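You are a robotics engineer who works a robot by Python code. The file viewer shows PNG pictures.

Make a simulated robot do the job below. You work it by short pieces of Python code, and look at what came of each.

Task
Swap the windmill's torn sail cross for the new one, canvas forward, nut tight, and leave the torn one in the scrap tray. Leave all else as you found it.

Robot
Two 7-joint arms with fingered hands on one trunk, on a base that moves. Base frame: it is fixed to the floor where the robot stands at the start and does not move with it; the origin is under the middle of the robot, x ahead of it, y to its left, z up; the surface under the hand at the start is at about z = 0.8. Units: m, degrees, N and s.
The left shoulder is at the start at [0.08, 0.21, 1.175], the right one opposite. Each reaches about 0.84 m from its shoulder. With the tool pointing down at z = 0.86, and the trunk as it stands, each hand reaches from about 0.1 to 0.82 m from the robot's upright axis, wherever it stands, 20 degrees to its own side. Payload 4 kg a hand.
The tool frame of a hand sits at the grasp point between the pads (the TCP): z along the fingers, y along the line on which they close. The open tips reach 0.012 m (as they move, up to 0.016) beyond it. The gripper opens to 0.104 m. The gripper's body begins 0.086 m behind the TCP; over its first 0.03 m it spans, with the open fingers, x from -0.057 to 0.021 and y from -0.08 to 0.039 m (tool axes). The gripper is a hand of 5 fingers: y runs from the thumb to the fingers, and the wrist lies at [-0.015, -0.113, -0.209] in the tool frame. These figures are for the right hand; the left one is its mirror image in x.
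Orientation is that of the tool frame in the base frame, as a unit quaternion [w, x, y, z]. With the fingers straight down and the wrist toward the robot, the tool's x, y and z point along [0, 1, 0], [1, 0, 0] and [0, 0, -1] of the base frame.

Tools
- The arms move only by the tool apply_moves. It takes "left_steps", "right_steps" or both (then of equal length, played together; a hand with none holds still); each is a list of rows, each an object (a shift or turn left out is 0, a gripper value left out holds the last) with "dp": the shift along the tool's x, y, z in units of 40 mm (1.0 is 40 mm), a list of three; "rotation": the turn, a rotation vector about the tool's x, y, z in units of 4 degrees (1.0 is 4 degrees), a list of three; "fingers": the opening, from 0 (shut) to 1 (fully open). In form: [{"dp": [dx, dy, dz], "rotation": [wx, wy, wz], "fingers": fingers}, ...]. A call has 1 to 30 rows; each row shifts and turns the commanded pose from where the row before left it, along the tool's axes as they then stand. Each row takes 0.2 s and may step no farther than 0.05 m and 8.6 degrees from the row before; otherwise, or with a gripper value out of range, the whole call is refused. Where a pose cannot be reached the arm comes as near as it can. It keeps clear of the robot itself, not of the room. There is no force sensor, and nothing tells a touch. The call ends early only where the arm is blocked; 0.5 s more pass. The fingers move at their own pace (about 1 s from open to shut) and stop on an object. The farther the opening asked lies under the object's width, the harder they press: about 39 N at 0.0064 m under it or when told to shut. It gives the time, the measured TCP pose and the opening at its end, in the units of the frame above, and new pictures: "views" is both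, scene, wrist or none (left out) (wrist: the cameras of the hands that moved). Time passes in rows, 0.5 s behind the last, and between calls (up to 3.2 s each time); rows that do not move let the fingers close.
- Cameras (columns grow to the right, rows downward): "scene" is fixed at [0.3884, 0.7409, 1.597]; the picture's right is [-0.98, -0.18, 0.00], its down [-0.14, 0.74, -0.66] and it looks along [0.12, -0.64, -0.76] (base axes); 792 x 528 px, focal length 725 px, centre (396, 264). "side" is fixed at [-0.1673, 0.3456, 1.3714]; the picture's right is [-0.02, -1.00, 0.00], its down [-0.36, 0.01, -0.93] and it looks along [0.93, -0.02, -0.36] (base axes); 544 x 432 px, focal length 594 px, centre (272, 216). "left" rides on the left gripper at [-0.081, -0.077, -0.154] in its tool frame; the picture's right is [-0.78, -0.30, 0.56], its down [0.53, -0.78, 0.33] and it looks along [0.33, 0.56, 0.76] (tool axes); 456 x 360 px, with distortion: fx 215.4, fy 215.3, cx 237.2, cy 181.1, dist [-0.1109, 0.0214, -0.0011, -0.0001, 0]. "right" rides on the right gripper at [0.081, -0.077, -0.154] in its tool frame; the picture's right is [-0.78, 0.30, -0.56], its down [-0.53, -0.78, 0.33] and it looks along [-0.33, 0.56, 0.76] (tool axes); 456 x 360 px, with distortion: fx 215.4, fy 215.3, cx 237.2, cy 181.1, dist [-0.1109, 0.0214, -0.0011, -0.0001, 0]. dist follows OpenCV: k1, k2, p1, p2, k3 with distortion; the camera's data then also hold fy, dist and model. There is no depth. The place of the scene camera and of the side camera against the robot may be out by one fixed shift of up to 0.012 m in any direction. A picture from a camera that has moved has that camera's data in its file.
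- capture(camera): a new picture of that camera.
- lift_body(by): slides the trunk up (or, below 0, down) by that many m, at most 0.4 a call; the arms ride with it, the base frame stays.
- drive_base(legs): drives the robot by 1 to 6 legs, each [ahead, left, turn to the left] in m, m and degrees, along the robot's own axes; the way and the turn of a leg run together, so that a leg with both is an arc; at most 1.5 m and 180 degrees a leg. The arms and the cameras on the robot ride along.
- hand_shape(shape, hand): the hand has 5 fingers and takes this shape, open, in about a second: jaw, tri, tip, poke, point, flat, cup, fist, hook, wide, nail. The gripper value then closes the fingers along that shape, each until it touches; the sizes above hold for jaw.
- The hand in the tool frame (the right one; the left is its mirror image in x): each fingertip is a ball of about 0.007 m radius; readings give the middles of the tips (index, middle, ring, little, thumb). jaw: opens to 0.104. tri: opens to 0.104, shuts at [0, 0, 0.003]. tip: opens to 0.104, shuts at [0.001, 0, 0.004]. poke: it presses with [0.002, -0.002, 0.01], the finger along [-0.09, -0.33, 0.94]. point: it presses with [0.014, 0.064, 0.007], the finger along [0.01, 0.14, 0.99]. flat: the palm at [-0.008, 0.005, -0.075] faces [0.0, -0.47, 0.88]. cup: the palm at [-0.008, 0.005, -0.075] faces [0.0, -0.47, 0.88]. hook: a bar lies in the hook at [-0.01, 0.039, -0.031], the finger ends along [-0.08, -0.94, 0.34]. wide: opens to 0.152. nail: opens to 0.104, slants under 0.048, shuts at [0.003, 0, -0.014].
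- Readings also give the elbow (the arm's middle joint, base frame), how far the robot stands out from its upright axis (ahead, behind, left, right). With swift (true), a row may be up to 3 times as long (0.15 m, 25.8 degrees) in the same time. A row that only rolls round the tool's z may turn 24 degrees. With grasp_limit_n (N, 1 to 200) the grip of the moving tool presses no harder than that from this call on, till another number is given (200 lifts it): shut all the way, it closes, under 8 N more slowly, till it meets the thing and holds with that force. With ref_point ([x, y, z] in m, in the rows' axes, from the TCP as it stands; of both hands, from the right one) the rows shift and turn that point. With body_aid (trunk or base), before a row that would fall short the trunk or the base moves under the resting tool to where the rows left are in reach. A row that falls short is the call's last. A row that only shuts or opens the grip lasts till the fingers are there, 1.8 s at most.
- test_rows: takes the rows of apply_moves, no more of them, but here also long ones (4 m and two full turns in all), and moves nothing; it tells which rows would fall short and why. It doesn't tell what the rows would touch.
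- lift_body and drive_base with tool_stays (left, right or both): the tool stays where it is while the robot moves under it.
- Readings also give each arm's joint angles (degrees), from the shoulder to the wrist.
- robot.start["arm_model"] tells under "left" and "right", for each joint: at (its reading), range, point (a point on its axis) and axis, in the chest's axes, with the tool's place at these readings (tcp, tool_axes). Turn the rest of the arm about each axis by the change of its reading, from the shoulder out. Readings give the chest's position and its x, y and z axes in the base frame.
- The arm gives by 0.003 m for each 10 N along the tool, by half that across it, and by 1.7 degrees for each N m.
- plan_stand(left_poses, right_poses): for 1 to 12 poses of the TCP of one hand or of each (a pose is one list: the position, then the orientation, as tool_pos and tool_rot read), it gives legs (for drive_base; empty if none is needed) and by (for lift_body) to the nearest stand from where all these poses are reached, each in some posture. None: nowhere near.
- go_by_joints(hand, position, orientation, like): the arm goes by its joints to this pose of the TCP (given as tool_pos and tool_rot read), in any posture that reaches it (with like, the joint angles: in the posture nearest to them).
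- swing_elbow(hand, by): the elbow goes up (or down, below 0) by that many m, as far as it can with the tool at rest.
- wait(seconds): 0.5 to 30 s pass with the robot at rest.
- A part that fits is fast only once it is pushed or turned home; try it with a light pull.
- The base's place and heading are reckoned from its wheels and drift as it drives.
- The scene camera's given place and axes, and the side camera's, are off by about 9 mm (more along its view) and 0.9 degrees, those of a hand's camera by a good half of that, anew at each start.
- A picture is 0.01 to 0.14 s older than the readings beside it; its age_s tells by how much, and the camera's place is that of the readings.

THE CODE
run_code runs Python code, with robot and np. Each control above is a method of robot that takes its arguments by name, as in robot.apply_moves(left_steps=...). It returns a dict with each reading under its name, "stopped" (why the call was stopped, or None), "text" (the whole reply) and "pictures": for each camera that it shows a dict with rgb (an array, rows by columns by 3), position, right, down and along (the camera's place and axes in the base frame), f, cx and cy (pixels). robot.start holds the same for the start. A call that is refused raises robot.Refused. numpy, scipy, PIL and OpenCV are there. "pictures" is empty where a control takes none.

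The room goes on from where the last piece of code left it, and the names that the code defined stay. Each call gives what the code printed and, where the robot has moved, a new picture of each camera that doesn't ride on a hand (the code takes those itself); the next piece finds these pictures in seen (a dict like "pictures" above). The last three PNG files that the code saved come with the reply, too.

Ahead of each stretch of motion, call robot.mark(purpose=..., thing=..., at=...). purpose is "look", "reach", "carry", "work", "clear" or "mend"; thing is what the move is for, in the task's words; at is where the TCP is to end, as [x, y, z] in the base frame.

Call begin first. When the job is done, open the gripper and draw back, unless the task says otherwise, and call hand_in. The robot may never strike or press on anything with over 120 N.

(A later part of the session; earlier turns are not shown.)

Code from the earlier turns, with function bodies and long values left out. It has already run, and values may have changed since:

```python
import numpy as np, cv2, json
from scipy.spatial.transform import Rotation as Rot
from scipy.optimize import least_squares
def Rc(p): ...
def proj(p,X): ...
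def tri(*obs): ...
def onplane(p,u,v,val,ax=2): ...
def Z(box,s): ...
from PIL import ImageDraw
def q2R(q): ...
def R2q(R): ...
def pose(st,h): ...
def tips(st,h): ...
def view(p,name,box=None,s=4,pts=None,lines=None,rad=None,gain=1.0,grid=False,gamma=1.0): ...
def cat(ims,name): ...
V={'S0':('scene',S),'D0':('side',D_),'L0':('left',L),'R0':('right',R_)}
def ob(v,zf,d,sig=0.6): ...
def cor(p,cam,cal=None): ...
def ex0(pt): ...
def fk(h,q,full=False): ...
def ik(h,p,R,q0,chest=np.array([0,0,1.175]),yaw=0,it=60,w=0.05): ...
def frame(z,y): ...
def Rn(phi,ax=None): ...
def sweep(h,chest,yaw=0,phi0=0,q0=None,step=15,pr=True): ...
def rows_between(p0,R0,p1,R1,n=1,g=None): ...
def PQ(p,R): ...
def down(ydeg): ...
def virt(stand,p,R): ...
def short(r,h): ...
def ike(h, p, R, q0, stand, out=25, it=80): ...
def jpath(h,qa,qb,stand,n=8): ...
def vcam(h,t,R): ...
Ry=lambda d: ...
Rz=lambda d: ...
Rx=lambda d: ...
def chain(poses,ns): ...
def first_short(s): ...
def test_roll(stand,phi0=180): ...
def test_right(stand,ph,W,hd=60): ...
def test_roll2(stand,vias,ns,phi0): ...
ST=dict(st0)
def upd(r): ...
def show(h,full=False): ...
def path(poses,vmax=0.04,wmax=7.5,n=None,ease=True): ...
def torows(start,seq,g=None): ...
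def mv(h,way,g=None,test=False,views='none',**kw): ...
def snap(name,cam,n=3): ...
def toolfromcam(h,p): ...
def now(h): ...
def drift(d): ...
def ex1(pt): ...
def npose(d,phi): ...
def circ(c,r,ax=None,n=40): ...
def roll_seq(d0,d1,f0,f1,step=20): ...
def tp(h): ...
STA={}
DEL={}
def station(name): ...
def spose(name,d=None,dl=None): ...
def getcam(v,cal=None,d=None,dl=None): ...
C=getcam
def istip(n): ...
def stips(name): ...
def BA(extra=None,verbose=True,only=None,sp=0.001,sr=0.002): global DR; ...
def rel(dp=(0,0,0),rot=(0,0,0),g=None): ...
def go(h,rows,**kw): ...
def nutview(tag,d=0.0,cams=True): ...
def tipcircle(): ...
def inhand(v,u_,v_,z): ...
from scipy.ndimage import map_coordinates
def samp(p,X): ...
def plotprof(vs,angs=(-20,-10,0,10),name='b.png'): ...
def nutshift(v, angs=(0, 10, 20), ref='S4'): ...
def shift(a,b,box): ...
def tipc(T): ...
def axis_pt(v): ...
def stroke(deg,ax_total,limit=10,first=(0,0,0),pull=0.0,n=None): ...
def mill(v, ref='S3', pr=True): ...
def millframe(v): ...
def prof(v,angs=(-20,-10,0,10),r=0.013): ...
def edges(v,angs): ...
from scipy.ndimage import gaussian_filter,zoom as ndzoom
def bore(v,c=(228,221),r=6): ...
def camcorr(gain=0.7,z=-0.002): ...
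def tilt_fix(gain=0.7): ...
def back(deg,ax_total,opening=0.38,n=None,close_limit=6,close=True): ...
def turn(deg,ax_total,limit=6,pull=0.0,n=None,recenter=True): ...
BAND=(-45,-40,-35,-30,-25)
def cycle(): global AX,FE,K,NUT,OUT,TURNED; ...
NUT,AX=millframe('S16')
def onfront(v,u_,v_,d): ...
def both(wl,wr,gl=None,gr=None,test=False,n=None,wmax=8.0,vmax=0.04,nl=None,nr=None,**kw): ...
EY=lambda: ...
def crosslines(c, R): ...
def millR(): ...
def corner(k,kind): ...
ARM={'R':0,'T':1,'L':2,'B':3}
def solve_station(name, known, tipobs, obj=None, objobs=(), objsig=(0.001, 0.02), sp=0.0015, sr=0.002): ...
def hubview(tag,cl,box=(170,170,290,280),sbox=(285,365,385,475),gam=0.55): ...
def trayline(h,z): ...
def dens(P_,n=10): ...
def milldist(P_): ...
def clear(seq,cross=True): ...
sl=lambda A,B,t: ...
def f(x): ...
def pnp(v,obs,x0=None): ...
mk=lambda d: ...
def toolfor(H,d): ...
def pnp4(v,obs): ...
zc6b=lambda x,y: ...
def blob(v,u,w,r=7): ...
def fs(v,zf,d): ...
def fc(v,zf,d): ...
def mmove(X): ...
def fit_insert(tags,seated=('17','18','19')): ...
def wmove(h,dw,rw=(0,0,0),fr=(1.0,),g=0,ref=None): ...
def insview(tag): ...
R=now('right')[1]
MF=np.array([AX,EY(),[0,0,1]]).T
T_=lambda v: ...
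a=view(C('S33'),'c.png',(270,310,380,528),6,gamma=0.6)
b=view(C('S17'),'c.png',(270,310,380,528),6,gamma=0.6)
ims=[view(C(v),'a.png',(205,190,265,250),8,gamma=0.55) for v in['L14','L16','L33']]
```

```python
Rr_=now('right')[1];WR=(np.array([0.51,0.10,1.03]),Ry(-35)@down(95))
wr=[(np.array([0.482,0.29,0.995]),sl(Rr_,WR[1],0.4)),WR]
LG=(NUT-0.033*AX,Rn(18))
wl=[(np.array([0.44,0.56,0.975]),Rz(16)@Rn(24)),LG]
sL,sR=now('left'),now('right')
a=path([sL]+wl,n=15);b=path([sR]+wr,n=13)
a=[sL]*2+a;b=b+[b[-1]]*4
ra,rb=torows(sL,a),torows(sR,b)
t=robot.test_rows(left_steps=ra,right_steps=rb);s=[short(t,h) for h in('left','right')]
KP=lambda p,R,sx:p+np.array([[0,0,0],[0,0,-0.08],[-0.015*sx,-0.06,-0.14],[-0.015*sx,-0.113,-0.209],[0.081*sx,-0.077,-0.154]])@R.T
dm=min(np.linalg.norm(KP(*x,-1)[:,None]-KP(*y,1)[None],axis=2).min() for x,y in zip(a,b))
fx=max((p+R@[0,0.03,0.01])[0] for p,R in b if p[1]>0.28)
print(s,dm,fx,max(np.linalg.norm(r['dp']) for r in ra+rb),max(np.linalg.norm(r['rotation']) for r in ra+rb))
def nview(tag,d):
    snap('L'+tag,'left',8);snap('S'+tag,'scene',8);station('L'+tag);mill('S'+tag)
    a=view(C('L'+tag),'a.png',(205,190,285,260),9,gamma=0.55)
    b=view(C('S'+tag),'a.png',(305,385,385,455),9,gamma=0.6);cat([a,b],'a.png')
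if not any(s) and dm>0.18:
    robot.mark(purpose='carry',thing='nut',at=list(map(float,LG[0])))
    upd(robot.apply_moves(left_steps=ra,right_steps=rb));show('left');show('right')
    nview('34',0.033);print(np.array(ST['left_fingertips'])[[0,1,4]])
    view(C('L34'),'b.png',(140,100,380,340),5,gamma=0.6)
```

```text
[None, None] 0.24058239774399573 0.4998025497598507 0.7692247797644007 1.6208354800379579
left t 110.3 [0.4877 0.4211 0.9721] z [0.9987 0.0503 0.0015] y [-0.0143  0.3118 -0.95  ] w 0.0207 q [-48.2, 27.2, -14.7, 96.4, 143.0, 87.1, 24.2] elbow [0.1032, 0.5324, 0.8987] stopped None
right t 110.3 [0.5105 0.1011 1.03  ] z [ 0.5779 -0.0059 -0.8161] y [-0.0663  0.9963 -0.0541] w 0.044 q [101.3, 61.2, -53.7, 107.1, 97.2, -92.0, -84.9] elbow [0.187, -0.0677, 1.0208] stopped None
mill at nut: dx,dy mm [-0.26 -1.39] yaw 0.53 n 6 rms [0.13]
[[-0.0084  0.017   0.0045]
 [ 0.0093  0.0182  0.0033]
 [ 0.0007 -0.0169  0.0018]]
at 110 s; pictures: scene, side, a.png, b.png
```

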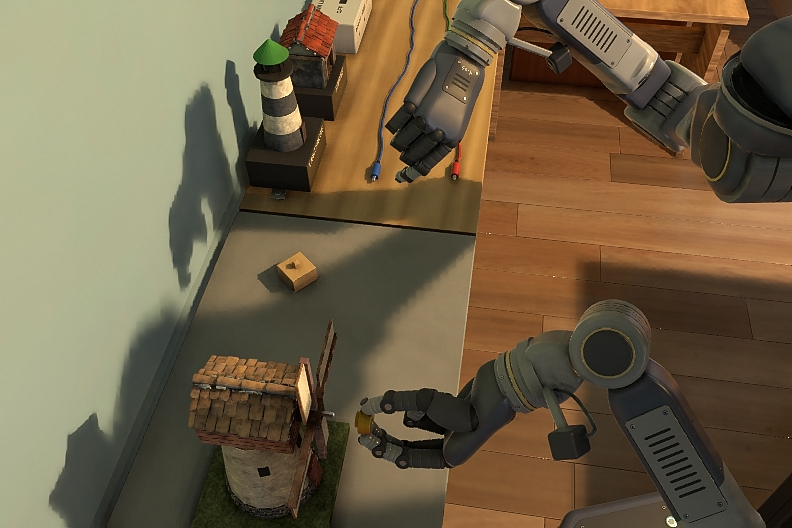

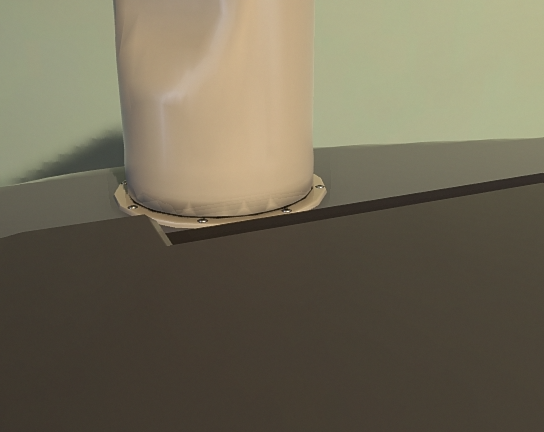

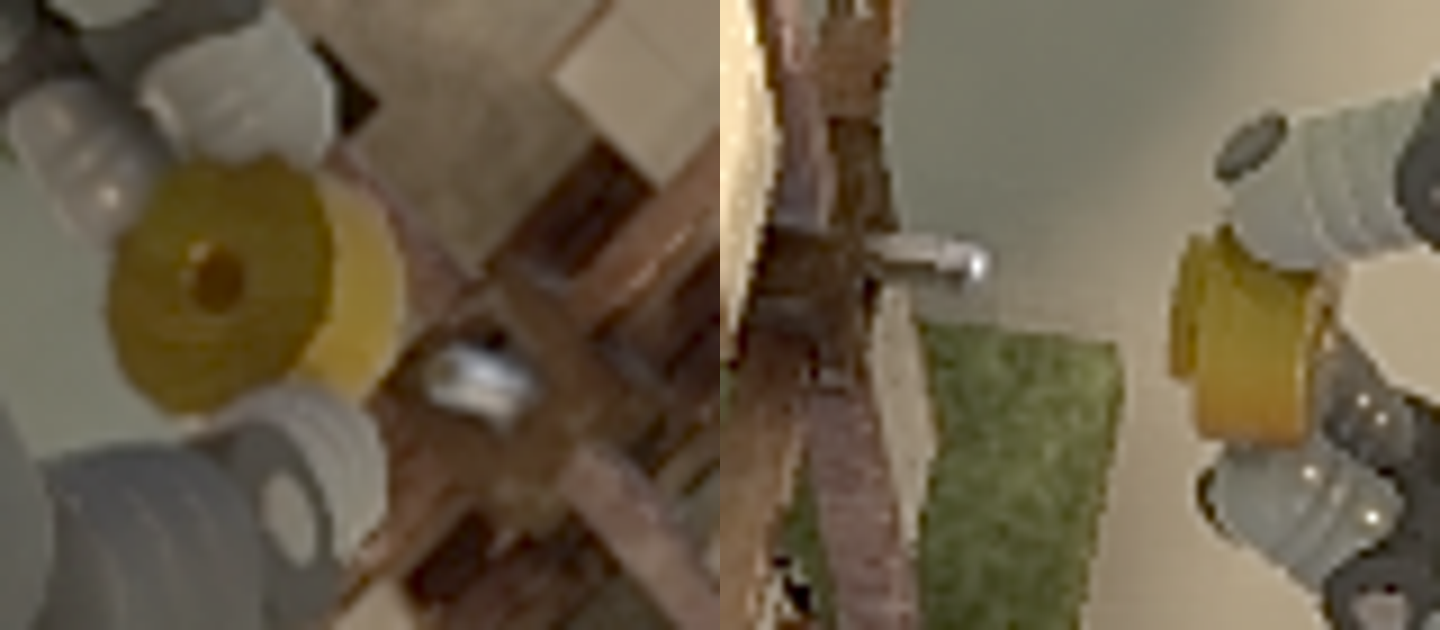

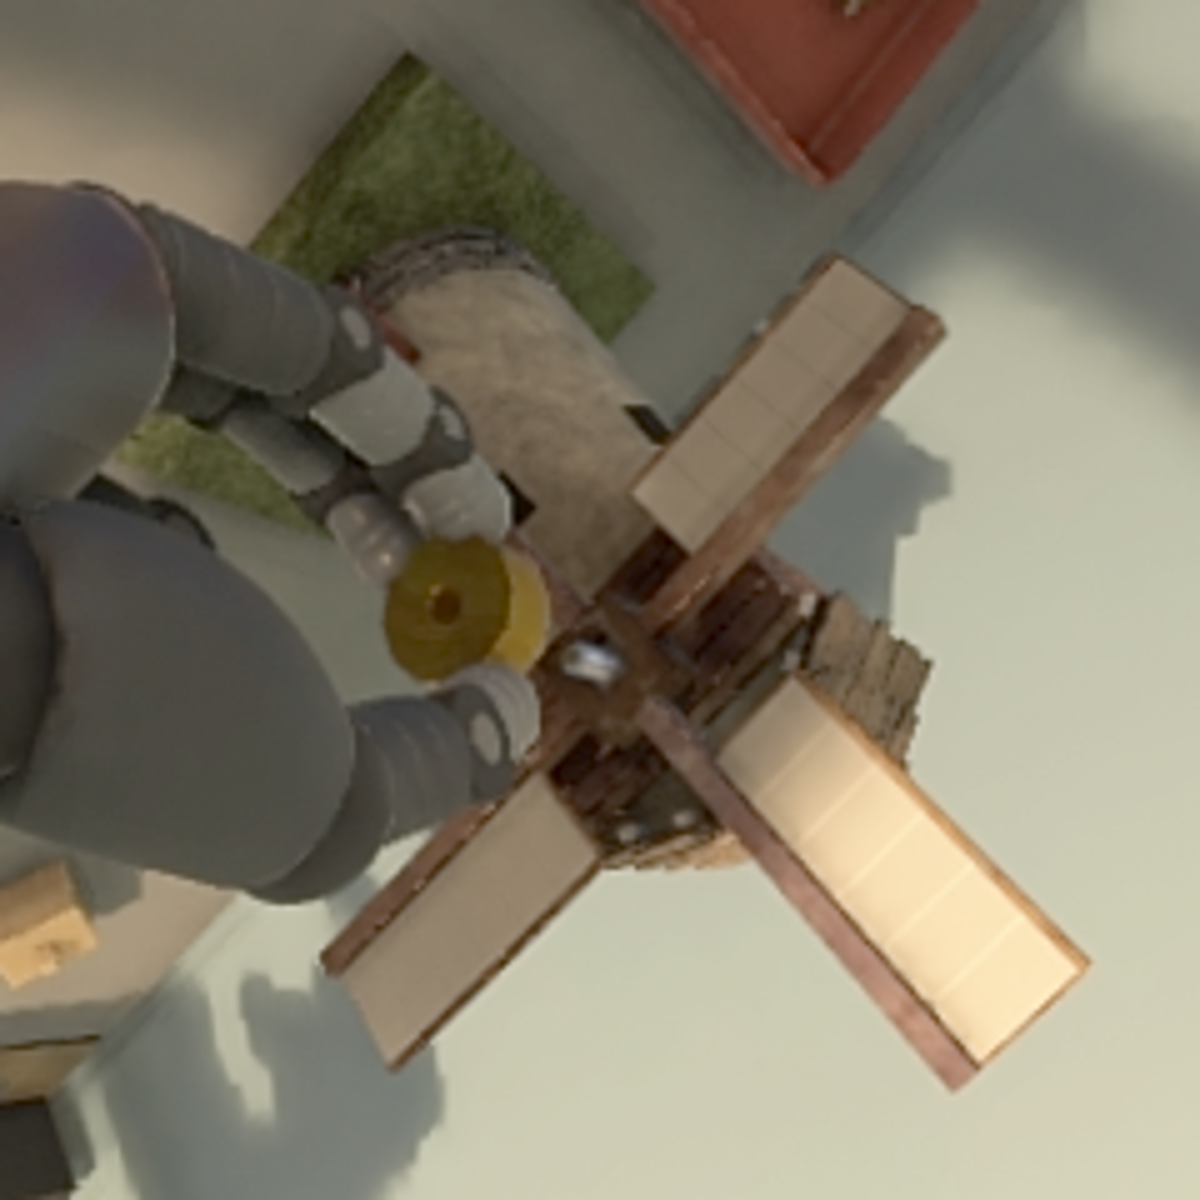

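```python
def cyl_edges(cam,c,a,R=0.013,T=0.012,rc=0.008,Tc=0.003,collar=False):
    # returns list of (3D point, 3D tangent, kind); c = face centre, a = axis into the mill
    F=frame(a,[0,0,1]);v=cam['position']-c;vp=v-a*(v@a);D=np.linalg.norm(vp);e1=vp/D;e2=np.cross(a,e1);out=[]
    cs=lambda t:(np.cos(t)*e1+np.sin(t)*e2,-np.sin(t)*e1+np.cos(t)*e2)
    for t in np.radians(np.arange(0,360,8)):
        n,tg=cs(t);out.append((c+R*n,tg,'face' if np.cos(t)>R/D else 'faceout'))
        if np.cos(t)>R/D+0.1: out.append((c+T*a+R*n,tg,'rear'))
    t0=np.arccos(R/D)
    for s in(1,-1):
        n,_=cs(s*t0)
        for k in np.linspace(0.15,0.85,6): out.append((c+k*T*a+R*n,a,'side'))
    return out
def yel(v):
    I=V[v][1]['rgb'].astype(float);return gaussian_filter((I[...,0]+I[...,1]-2*I[...,2])/(I.sum(2)+20),0.5),gaussian_filter(np.log(I.sum(2)+20),0.5)
def occl(cam,st,X):
    t,R=spose(st);T=STA[st][3];P_=[]
    for i,dr,rad in[(0,np.array([-0.1,0.7,-0.7]),0.0078),(1,np.array([0.1,0.7,-0.7]),0.0078),(4,np.array([0,-0.45,-0.9]),0.009)]:
        for s in np.arange(0,0.04,0.004): P_.append((t+R@(T[i]+s*dr),rad+s*0.05))
    o=cam['position'];d=X-o;L_=np.linalg.norm(d);d=d/L_
    for c,r in P_:
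        s=(c-o)@d
        if np.linalg.norm(c-o-s*d)<r and s<L_+0.003: return True
    return False
def fitnut(tag,d0,draw=None,init=None):
    MF=np.array([AX,EY(),[0,0,1]]).T;N,A=millframe('S'+tag);MF=np.array([A,np.cross([0,0,1],A),[0,0,1]]).T
    x=np.array([-d0,0,0,0,0.]) if init is None else init.copy();cams={v:C(v) for v in('L'+tag,'S'+tag)};Y={v:yel(v) for v in cams}
    pos=lambda x:(N+MF@x[:3],MF@Rot.from_rotvec([0,x[3],x[4]]).apply([1,0,0]))
    for it,rng in enumerate((3,2,1.5,1.2)):
        M=[]
        for v,cam in cams.items():
            E=cyl_edges(cam,*pos(x));cen=proj(cam,pos(x)[0]+0.006*pos(x)[1])[0]
            for j,(X,tg,kind) in enumerate(E):
                if occl(cam,'L'+tag,X) or (v[0]=='S' and kind=='faceout'): continue
                u=proj(cam,[X,X+tg*1e-4]);t_=u[1]-u[0];t_/=np.linalg.norm(t_);n=np.array([-t_[1],t_[0]]);n*=np.sign(n@(u[0]-cen))
                s=np.arange(-rng-0.5,rng+0.51,0.1);pp=u[0]+np.outer(s,n)
                g=[np.gradient(map_coordinates(I,[pp[:,1],pp[:,0]],order=3,prefilter=False),0.1) for I in Y[v]]
                if kind=='face' and v[0]=='L': G=np.abs(g[1])*0.5
                else: G=np.clip(-g[0],0,None)+0.15*np.abs(g[1])*(kind!='face')
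                k=5+np.argmax(G[5:-5])
                if G[k]>0.03 and 5<k<len(s)-6: M.append((v,j,pp[k],n,kind))
        def f(x):
            r=[]
            for v,cam in cams.items():
                E=cyl_edges(cam,*pos(x));mm=[m for m in M if m[0]==v];u=proj(cam,[E[min(m[1],len(E)-1)][0] for m in mm])
                r+=[(uu-m[2])@m[3] for uu,m in zip(u,mm)]
            return np.r_[np.array(r)/0.3,x[3:]/0.1]
        so=least_squares(f,x,loss='cauchy',x_scale=[.001,.001,.001,.02,.02],diff_step=None,max_nfev=15);x=so.x
    print(tag,'face (along,left,up) mm',(x[:3]*1000).round(2),'tilt about left,up deg',np.degrees(x[3:]).round(1),'collar rear left,up',((x[:3]+0.015*Rot.from_rotvec([0,x[3],x[4]]).apply([1,0,0]))*1000).round(2),'n',len(M),'med',np.median(np.abs(so.fun)).round(2)*0.3)
    if draw:
        c,a=pos(x);ls=[circ(c,0.013,a),circ(c+0.012*a,0.013,a),circ(c+0.015*a,0.008,a),np.array([N+0.03*A,N-0.05*A])];ims=[]
        for v,cam in cams.items():
            u=proj(cam,c+0.008*a)[0].round().astype(int);box=(u[0]-28,u[1]-25,u[0]+28,u[1]+25)
            im=view(cam,draw,box,12,lines=ls,gamma=0.6);dd=ImageDraw.Draw(im)
            for m in M:
                if m[0]==v: px,py=(m[2]+0.5-box[:2])*12;dd.ellipse([px-2,py-2,px+2,py+2],fill='red')
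            ims.append(im)
        cat(ims,draw)
    return x
zl5=Z((140,100),5)
CS=(NUT+0.015*AX,millR())
oo=[('L34',corner(ARM[k[0]],k[1]),*zl5(*xy),0.5) for k,xy in{'Lo':(833,252),'Li':(625,492),'To':(1092,966),'Ti':(800,673),'Ro':(394,1072),'Ri':(603,858)}.items()]
_=solve_station('L34',[('L34',NUT+0.0035*AX,*Z((205,190),9)(452,372),0.7)],[],CS,oo,objsig=(0.0003,0.01))
x34=fitnut('34',0.034,'a.png')
view(C('L14'),'b.png',(140,100,380,340),5,gamma=0.6)
```

```text
L34 delta mm [ 0.9 -0.8  0. ] [-0.01 -0.01 -0.01] resid [ 0.4  0.3  0.9  0.6 -0.  -0.2 -0.8 -0.1 -0.8 -2.2  0.   0.4  2.1  1.8]
  obj moved [-0.1 -0.  -0.1] [0.25 0.21 0.15]
34 face (along,left,up) mm [-35.13  -0.6   -3.84] tilt about left,up deg [-1.8  0.3] collar rear left,up [-20.13  -0.51  -3.37] n 71 med 0.23099999999999998
at 110 s; pictures: a.png, b.png
```

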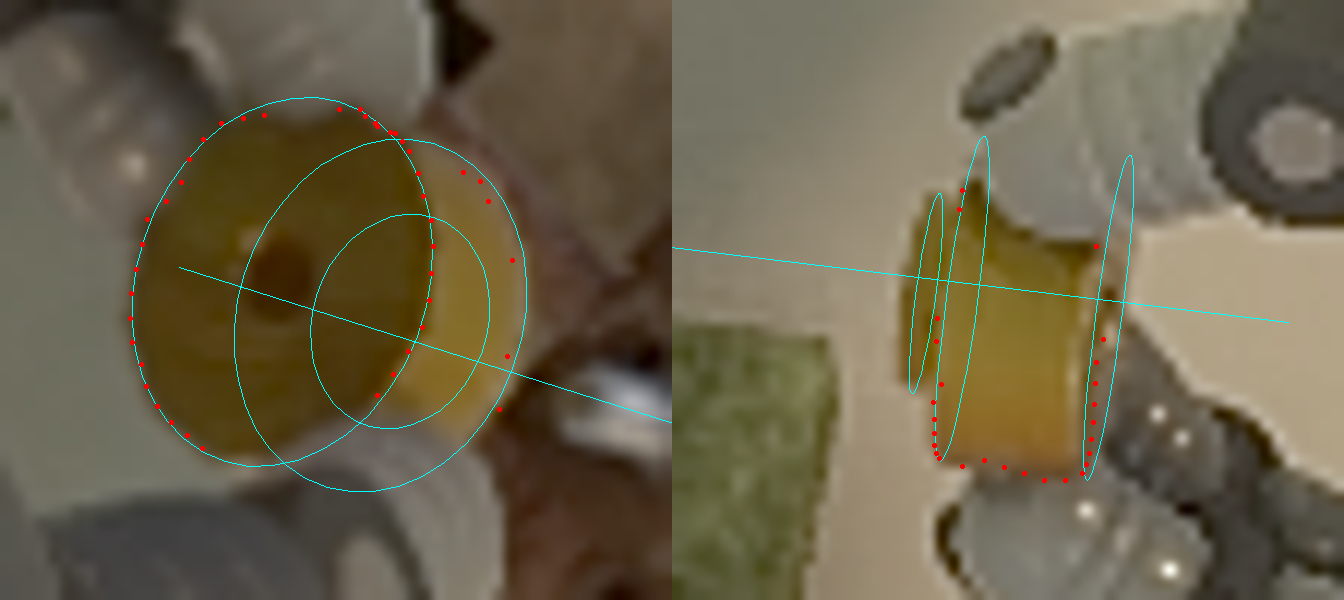

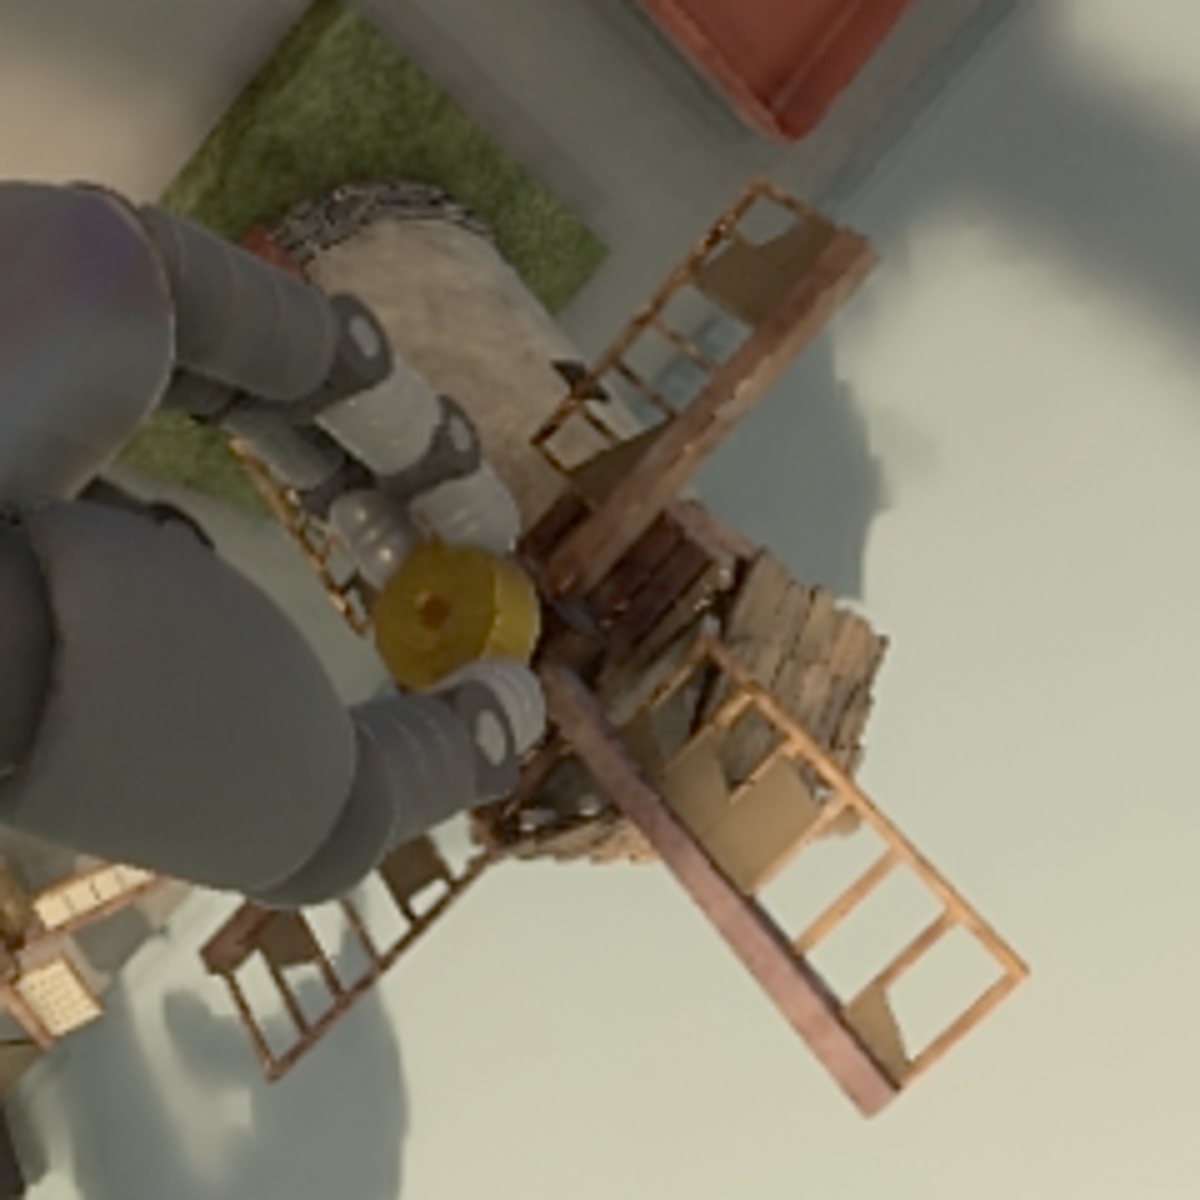

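```python
import inspect
print(ARM, CS)
print([k for k in STA.keys()])
print({k:(np.array(v[:3])*1000).round(1) for k,v in DEL.items()})
obs={'Lo':(762,178),'Li':(531,440),'To':(1029,971),'Ti':(708,643),'Ro':(271,1080)}
print(oo)
```

```text
{'R': 0, 'T': 1, 'L': 2, 'B': 3} (array([0.5367, 0.4237, 0.9754]), array([[ 0.0492,  0.    , -0.9988],
       [-0.9988,  0.    , -0.0492],
       [-0.    ,  1.    , -0.    ]]))
['L0', 'R0', 'R1', 'R2', 'R3', 'L3', 'L4', 'L5', 'L6', 'L7', 'L8', 'L9', 'L10', 'L11', 'L12', 'L13', 'L14', 'Ltmp', 'L15', 'L16', 'R16', 'R17', 'L17', 'R18', 'R19', 'R20', 'L2', 'R21', 'L21', 'R22', 'L22', 'R23', 'R24', 'R25', 'R26', 'R27', 'R28', 'R29', 'R30', 'R31', 'R32', 'R33', 'L33', 'L34']
{'L0': array([-0.1, -0.6, -0.1]), 'R0': array([-0.1, -0.1,  0.4]), 'R1': array([ 0.2,  0.7, -0.2]), 'R2': array([-0.4, -0.1, -0.8]), 'R3': array([-0.5, -0.1, -0.4]), 'L3': array([ 0. , -0.1, -0.6]), 'L4': array([0.8, 0.3, 2.2]), 'L5': array([0., 0., 0.]), 'L6': array([0., 0., 0.]), 'L7': array([0., 0., 0.]), 'L8': array([0., 0., 0.]), 'L9': array([0., 0., 0.]), 'L10': array([0., 0., 0.]), 'L11': array([0., 0., 0.]), 'L12': array([0., 0., 0.]), 'L13': array([0., 0., 0.]), 'L14': array([0., 0., 0.]), 'Ltmp': array([0., 0., 0.]), 'L15': array([0., 0., 0.]), 'L16': array([0., 0., 0.]), 'R16': array([0., 0., 0.]), 'R17': array([-1.2,  0. , -0.8]), 'L17': array([0., 0., 0.]), 'R18': array([-1.8,  0.1, -0.8]), 'R19': array([-0.2, -0.4,  1. ]), 'R20': array([-0.2, -0.9, -1.1]), 'L2': array([0., 0., 0.]), 'R21': array([0., 0., 0.]), 'L21': array([0., 0., 0.]), 'R22': array([0., 0., 0.]), 'L22': array([0., 0., 0.]), 'R23': array([0., 0., 0.]), 'R24': array([-0.8, -0.3, -0.2]), 'R25': array([0., 0., 0.]), 'R26': array([0., 0., 0.]), 'R27': array([0., 0., 0.]), 'R28': array([-0.6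, -0.4, -0.8]), 'R29': array([ 0.5, -0.1, -1.9]), 'R30': array([ 0.3,  0.5, -1.6]), 'R31': array([0., 0., 0.]), 'R32': array([0., 0., 0.]), 'R33': array([0., 0., 0.]), 'L33': array([0., 0., 0.]), 'L34': array([ 0.9, -0.8,  0. ])}
[('L34', array([-0.0945, -0.027 , -0.0075]), 306.1, 149.9, 0.5), ('L34', array([-0.027 , -0.027 , -0.0075]), 264.5, 197.9, 0.5), ('L34', array([-0.027 ,  0.0945, -0.0075]), 357.9, 292.7, 0.5), ('L34', array([-0.027 ,  0.027 , -0.0075]), 299.5, 234.1, 0.5), ('L34', array([ 0.0945,  0.027 , -0.0075]), 218.3, 313.9, 0.5), ('L34', array([ 0.027 ,  0.027 , -0.0075]), 260.1, 271.1, 0.5)]
at 110 s; pictures: none, as the robot has not moved
```

```python
oo14=[('L14',corner(ARM[k[0]],k[1]),*zl5(*xy),0.5) for k,xy in obs.items()]
solve_station('L14',[],[],CS,oo14,objsig=(0.0003,0.01))
mill('S14')
x14=fitnut('14',0.0035,'b.png')
```

```text
L14 delta mm [ 0.3  0.4 -0.9] [ 0.01 -0.01  0.01] resid [-0.2  0.   0.2  0.8 -0.6  0.9  0.5 -4.2  0.3  0.1]
  obj moved [-0. -0.  0.] [-0.23  0.29 -0.31]
mill at nut: dx,dy mm [-0.27 -1.51] yaw 0.62 n 6 rms [0.09]
14 face (along,left,up) mm [-2.59 -0.98 -0.1 ] tilt about left,up deg [-1.5  1.9] collar rear left,up [12.39 -0.49  0.3 ] n 55 med 0.309
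at 110 s; pictures: b.png
```

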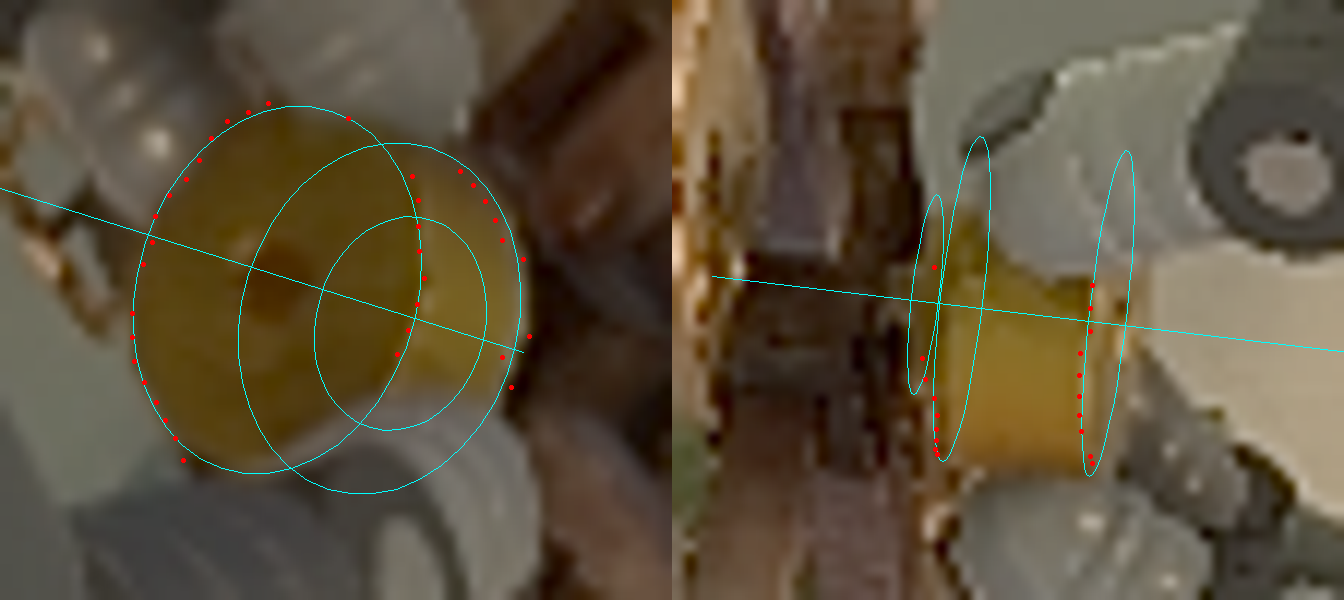

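```python
robot.mark(purpose='carry',thing='nut',at=[0.5217,0.4229,0.9754])
wmove('left',(0.019,0.0,0.0035),(0,1.0,0),fr=(0.4,0.4,0.2),g=0)
nview('35',0.016)
view(C('L35'),'b.png',(140,100,380,340),5)
```

```text
left t 111.9 [0.5061 0.422  0.9768] z [ 0.9985  0.0509 -0.0184] y [-0.0333  0.3107 -0.9499] w 0.0207 q [-47.4, 30.5, -13.4, 93.3, 145.1, 86.9, 22.4] elbow [0.1184, 0.5247, 0.9061] stopped None
mill at nut: dx,dy mm [-0.27 -1.38] yaw 0.52 n 6 rms [0.12]
at 112 s; pictures: scene, side, a.png, b.png
```

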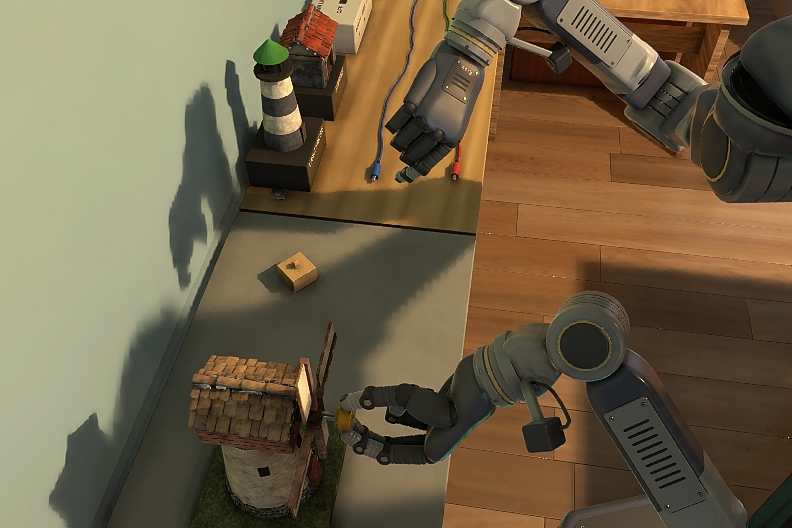

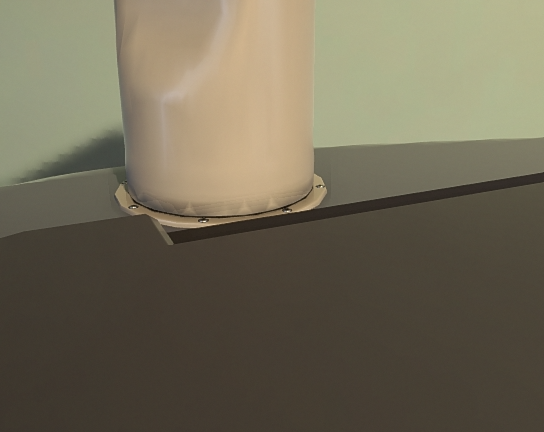

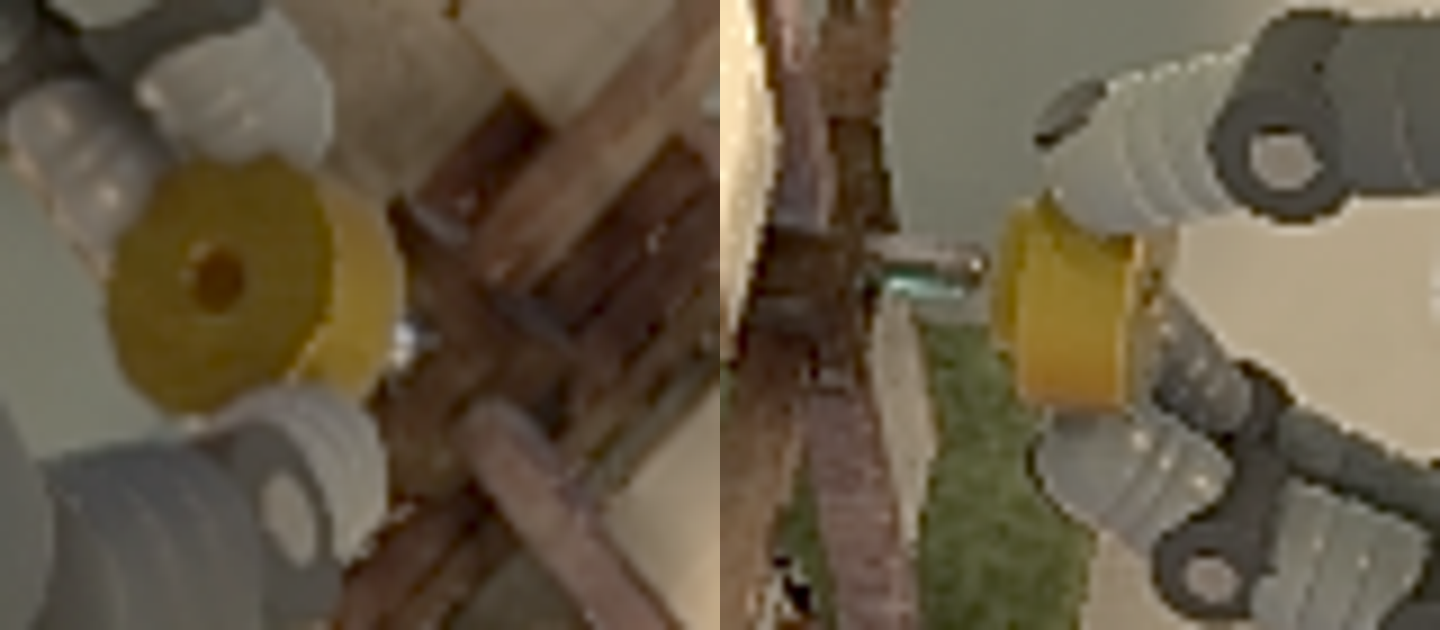

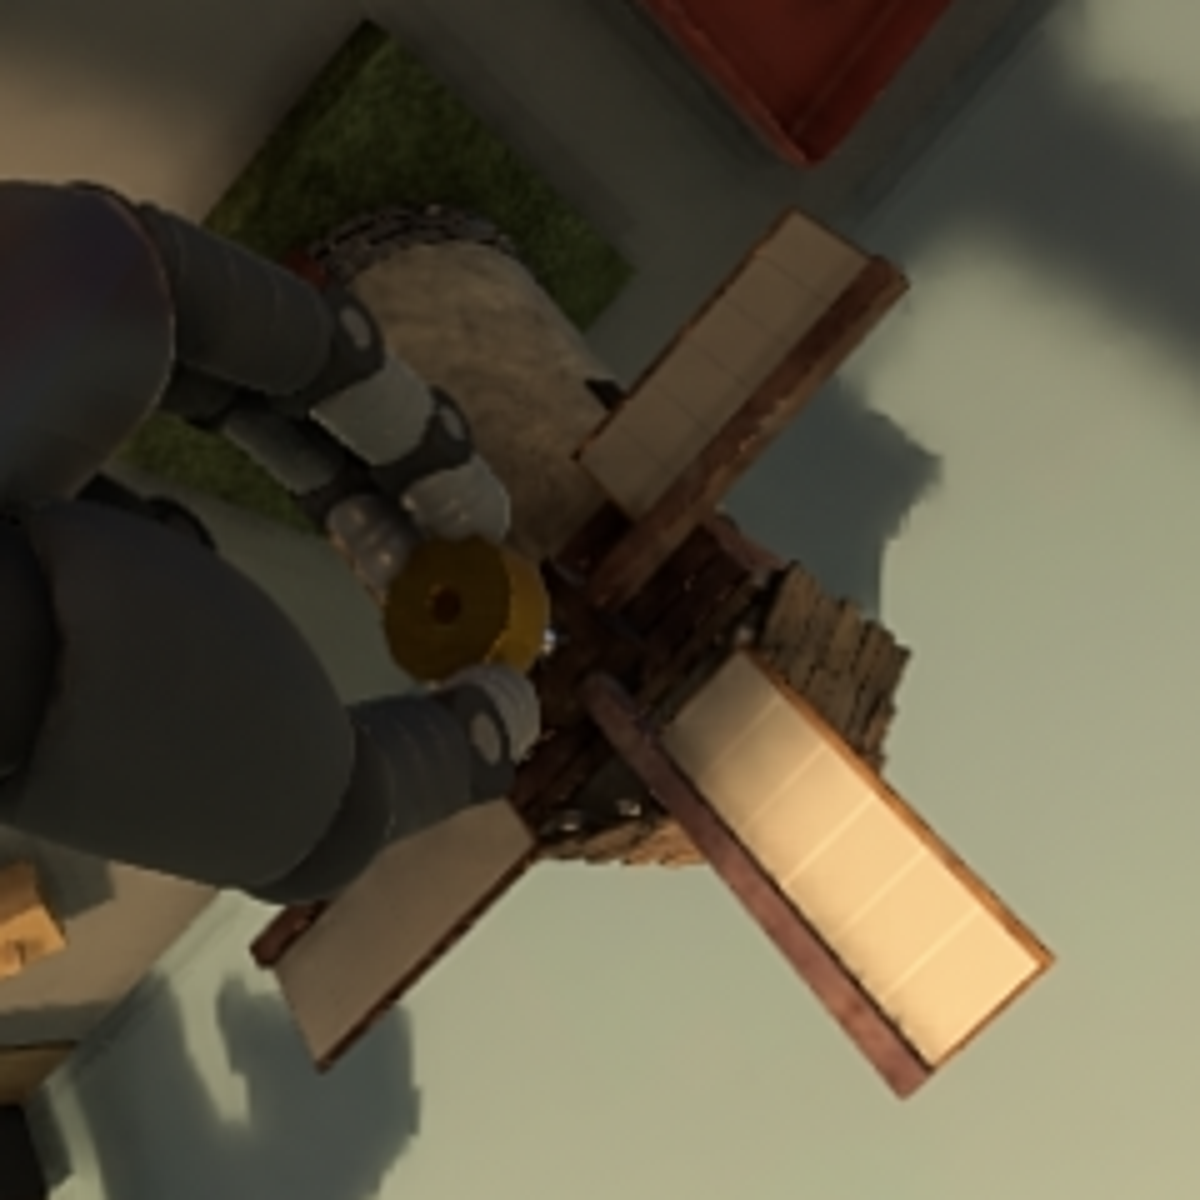

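```python
obs={'Lo':(793,206),'Li':(575,458),'To':(1055,959),'Ti':(744,648),'Ro':(322,1073),'Ri':(539,843)}
oo=[('L35',corner(ARM[k[0]],k[1]),*zl5(*xy),0.5) for k,xy in obs.items()]
solve_station('L35',[],[],CS,oo,objsig=(0.0003,0.01))
x35=fitnut('35',0.016,'a.png')
```

```text
L35 delta mm [ 1.4 -0.2  0. ] [-0.01  0.    0.  ] resid [-0.1  0.4 -1.   0.1 -0.9  0.3  0.8 -3.5 -0.3 -0.5  2.4  2.1]
  obj moved [-0.1  0.  -0. ] [ 0.19 -0.08 -0.1 ]
35 face (along,left,up) mm [-14.83  -0.52  -0.35] tilt about left,up deg [-1.4 -1.3] collar rear left,up [ 0.16 -0.86  0.01] n 74 med 0.192
at 112 s; pictures: a.png
```

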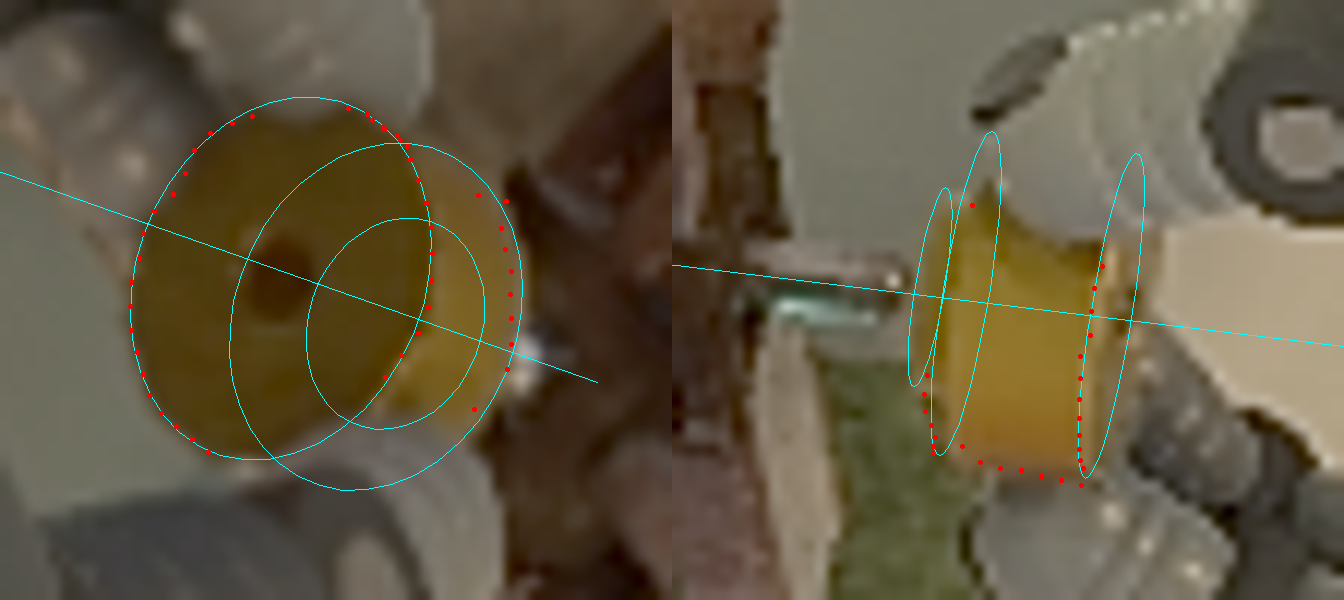

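```python
wmove('left',(0.007,0.0002,0.0),(0,0,0),fr=(0.34,0.33,0.33),g=0)
nview('36',0.009)
print(np.array(ST['left_fingertips'])[[0,1,4]].round(4))
view(C('L36'),'b.png',(140,100,380,340),5)
```

```text
left t 112.8 [0.5116 0.4232 0.9779] z [ 0.9986  0.0504 -0.017 ] y [-0.0319  0.3117 -0.9496] w 0.0207 q [-47.1, 31.4, -13.0, 92.1, 145.5, 86.2, 22.2] elbow [0.1235, 0.5233, 0.911] stopped None
mill at nut: dx,dy mm [-0.26 -1.39] yaw 0.53 n 6 rms [0.12]
[[-0.0084  0.017   0.0045]
 [ 0.0093  0.0182  0.0033]
 [ 0.0007 -0.0169  0.0018]]
at 113 s; pictures: scene, side, a.png, b.png
```

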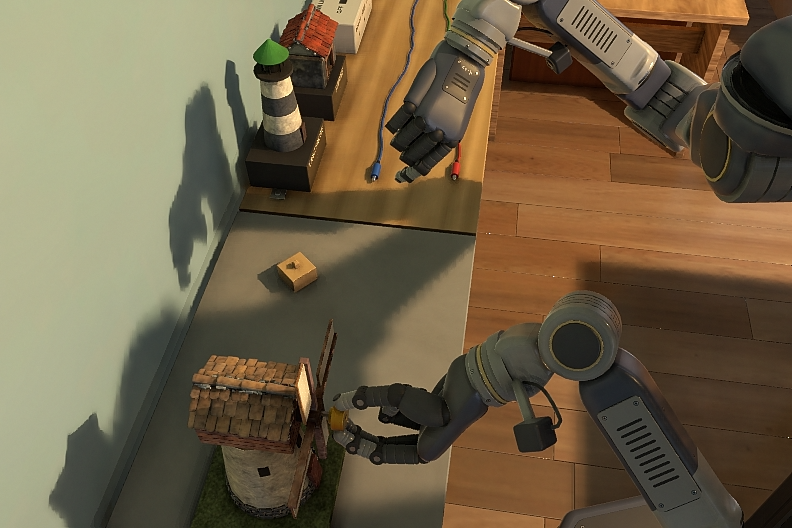

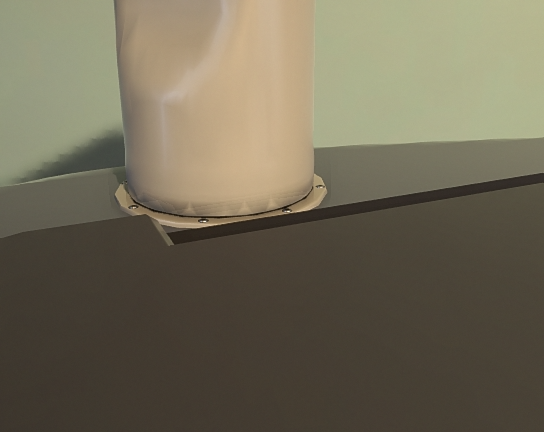

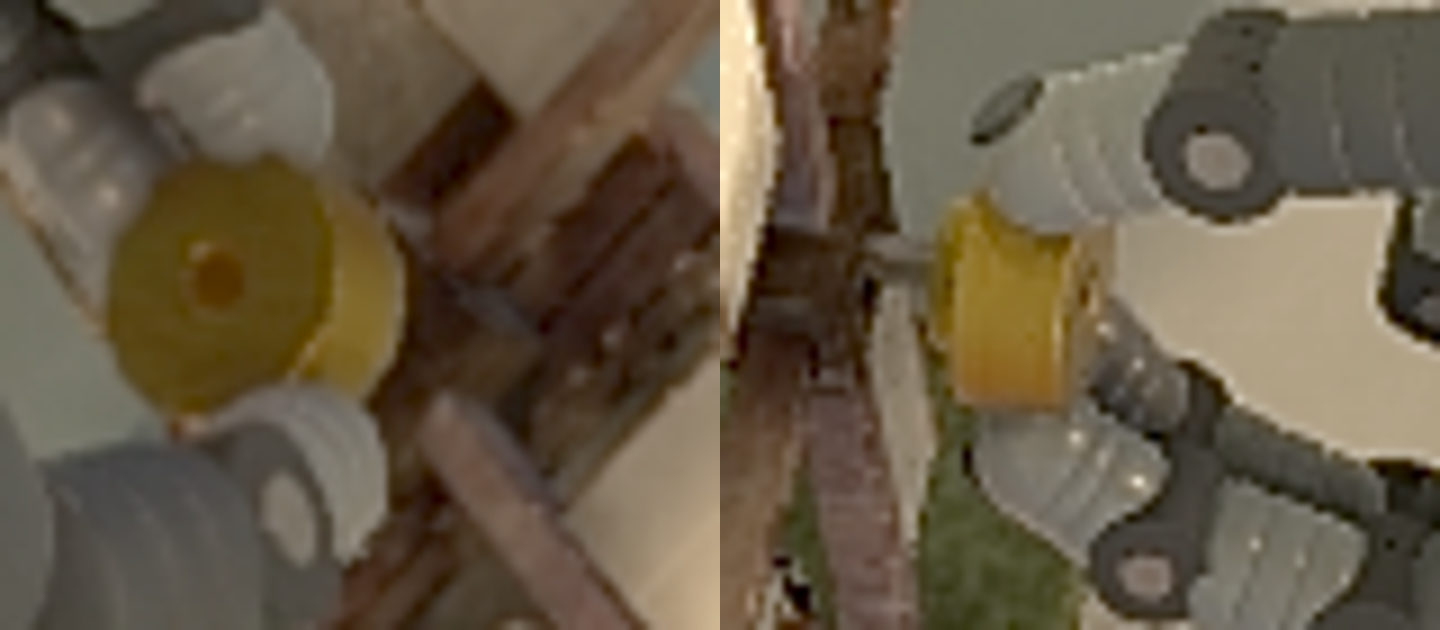

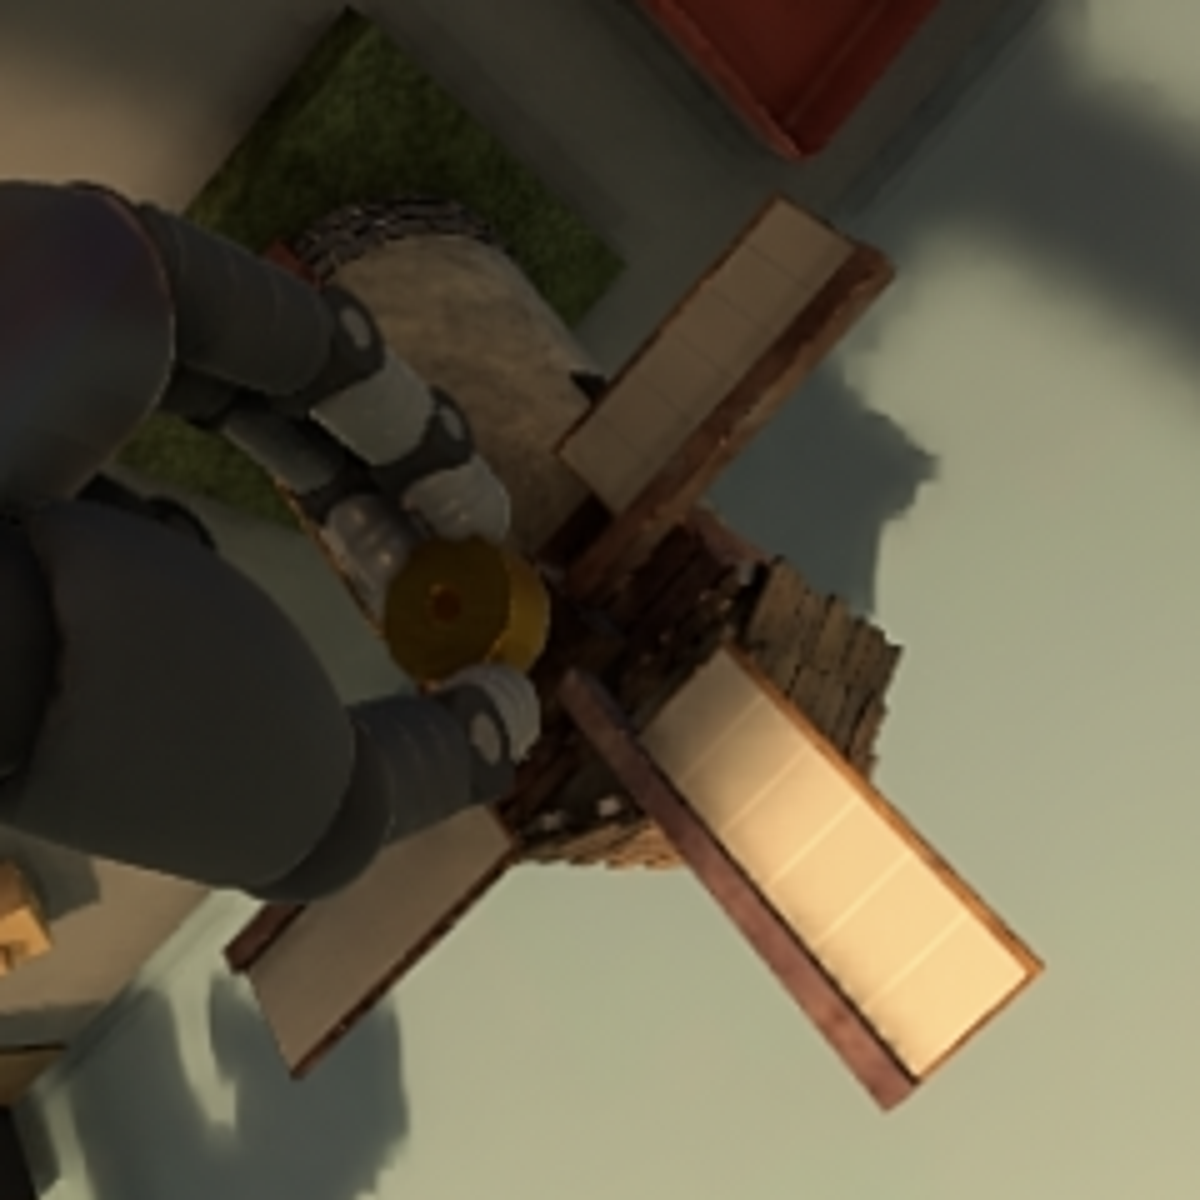

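```python
print(edges('S36',BAND))
wmove('left',(0.0045,0.0,0.0),(0,-0.9,0),fr=(0.5,0.5),g=0,ref=[0.001,0.0007,0.006])
nview('37',0.004)
print(edges('S37',BAND),edges('S14',BAND))
print(np.array(ST['left_fingertips'])[[0,1,4]].round(4))
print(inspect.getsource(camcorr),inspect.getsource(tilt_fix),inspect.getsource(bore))
```

```text
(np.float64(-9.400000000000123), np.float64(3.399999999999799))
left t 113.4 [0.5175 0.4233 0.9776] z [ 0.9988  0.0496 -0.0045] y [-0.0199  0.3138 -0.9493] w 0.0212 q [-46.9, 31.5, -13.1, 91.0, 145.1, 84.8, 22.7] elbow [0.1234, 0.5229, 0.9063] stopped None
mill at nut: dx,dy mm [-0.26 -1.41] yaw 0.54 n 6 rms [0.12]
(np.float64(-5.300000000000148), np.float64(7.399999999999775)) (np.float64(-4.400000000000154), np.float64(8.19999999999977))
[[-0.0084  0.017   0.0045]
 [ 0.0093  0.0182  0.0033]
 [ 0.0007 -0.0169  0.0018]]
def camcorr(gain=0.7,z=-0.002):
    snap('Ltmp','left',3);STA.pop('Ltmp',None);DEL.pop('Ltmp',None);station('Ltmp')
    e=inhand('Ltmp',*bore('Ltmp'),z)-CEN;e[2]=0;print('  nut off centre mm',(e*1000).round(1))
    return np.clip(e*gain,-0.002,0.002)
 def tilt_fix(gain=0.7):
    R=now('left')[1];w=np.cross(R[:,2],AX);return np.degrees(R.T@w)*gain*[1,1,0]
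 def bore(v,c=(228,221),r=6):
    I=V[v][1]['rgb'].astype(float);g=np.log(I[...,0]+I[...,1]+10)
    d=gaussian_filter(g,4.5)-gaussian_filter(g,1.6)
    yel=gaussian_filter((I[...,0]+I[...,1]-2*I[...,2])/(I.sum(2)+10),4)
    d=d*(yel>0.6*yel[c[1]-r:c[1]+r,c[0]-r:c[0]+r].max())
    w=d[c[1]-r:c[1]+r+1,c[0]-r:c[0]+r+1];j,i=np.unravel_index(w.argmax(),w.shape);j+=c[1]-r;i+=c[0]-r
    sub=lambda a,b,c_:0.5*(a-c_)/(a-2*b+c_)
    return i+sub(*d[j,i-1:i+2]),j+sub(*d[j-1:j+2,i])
at 113 s; pictures: scene, side, a.png
```

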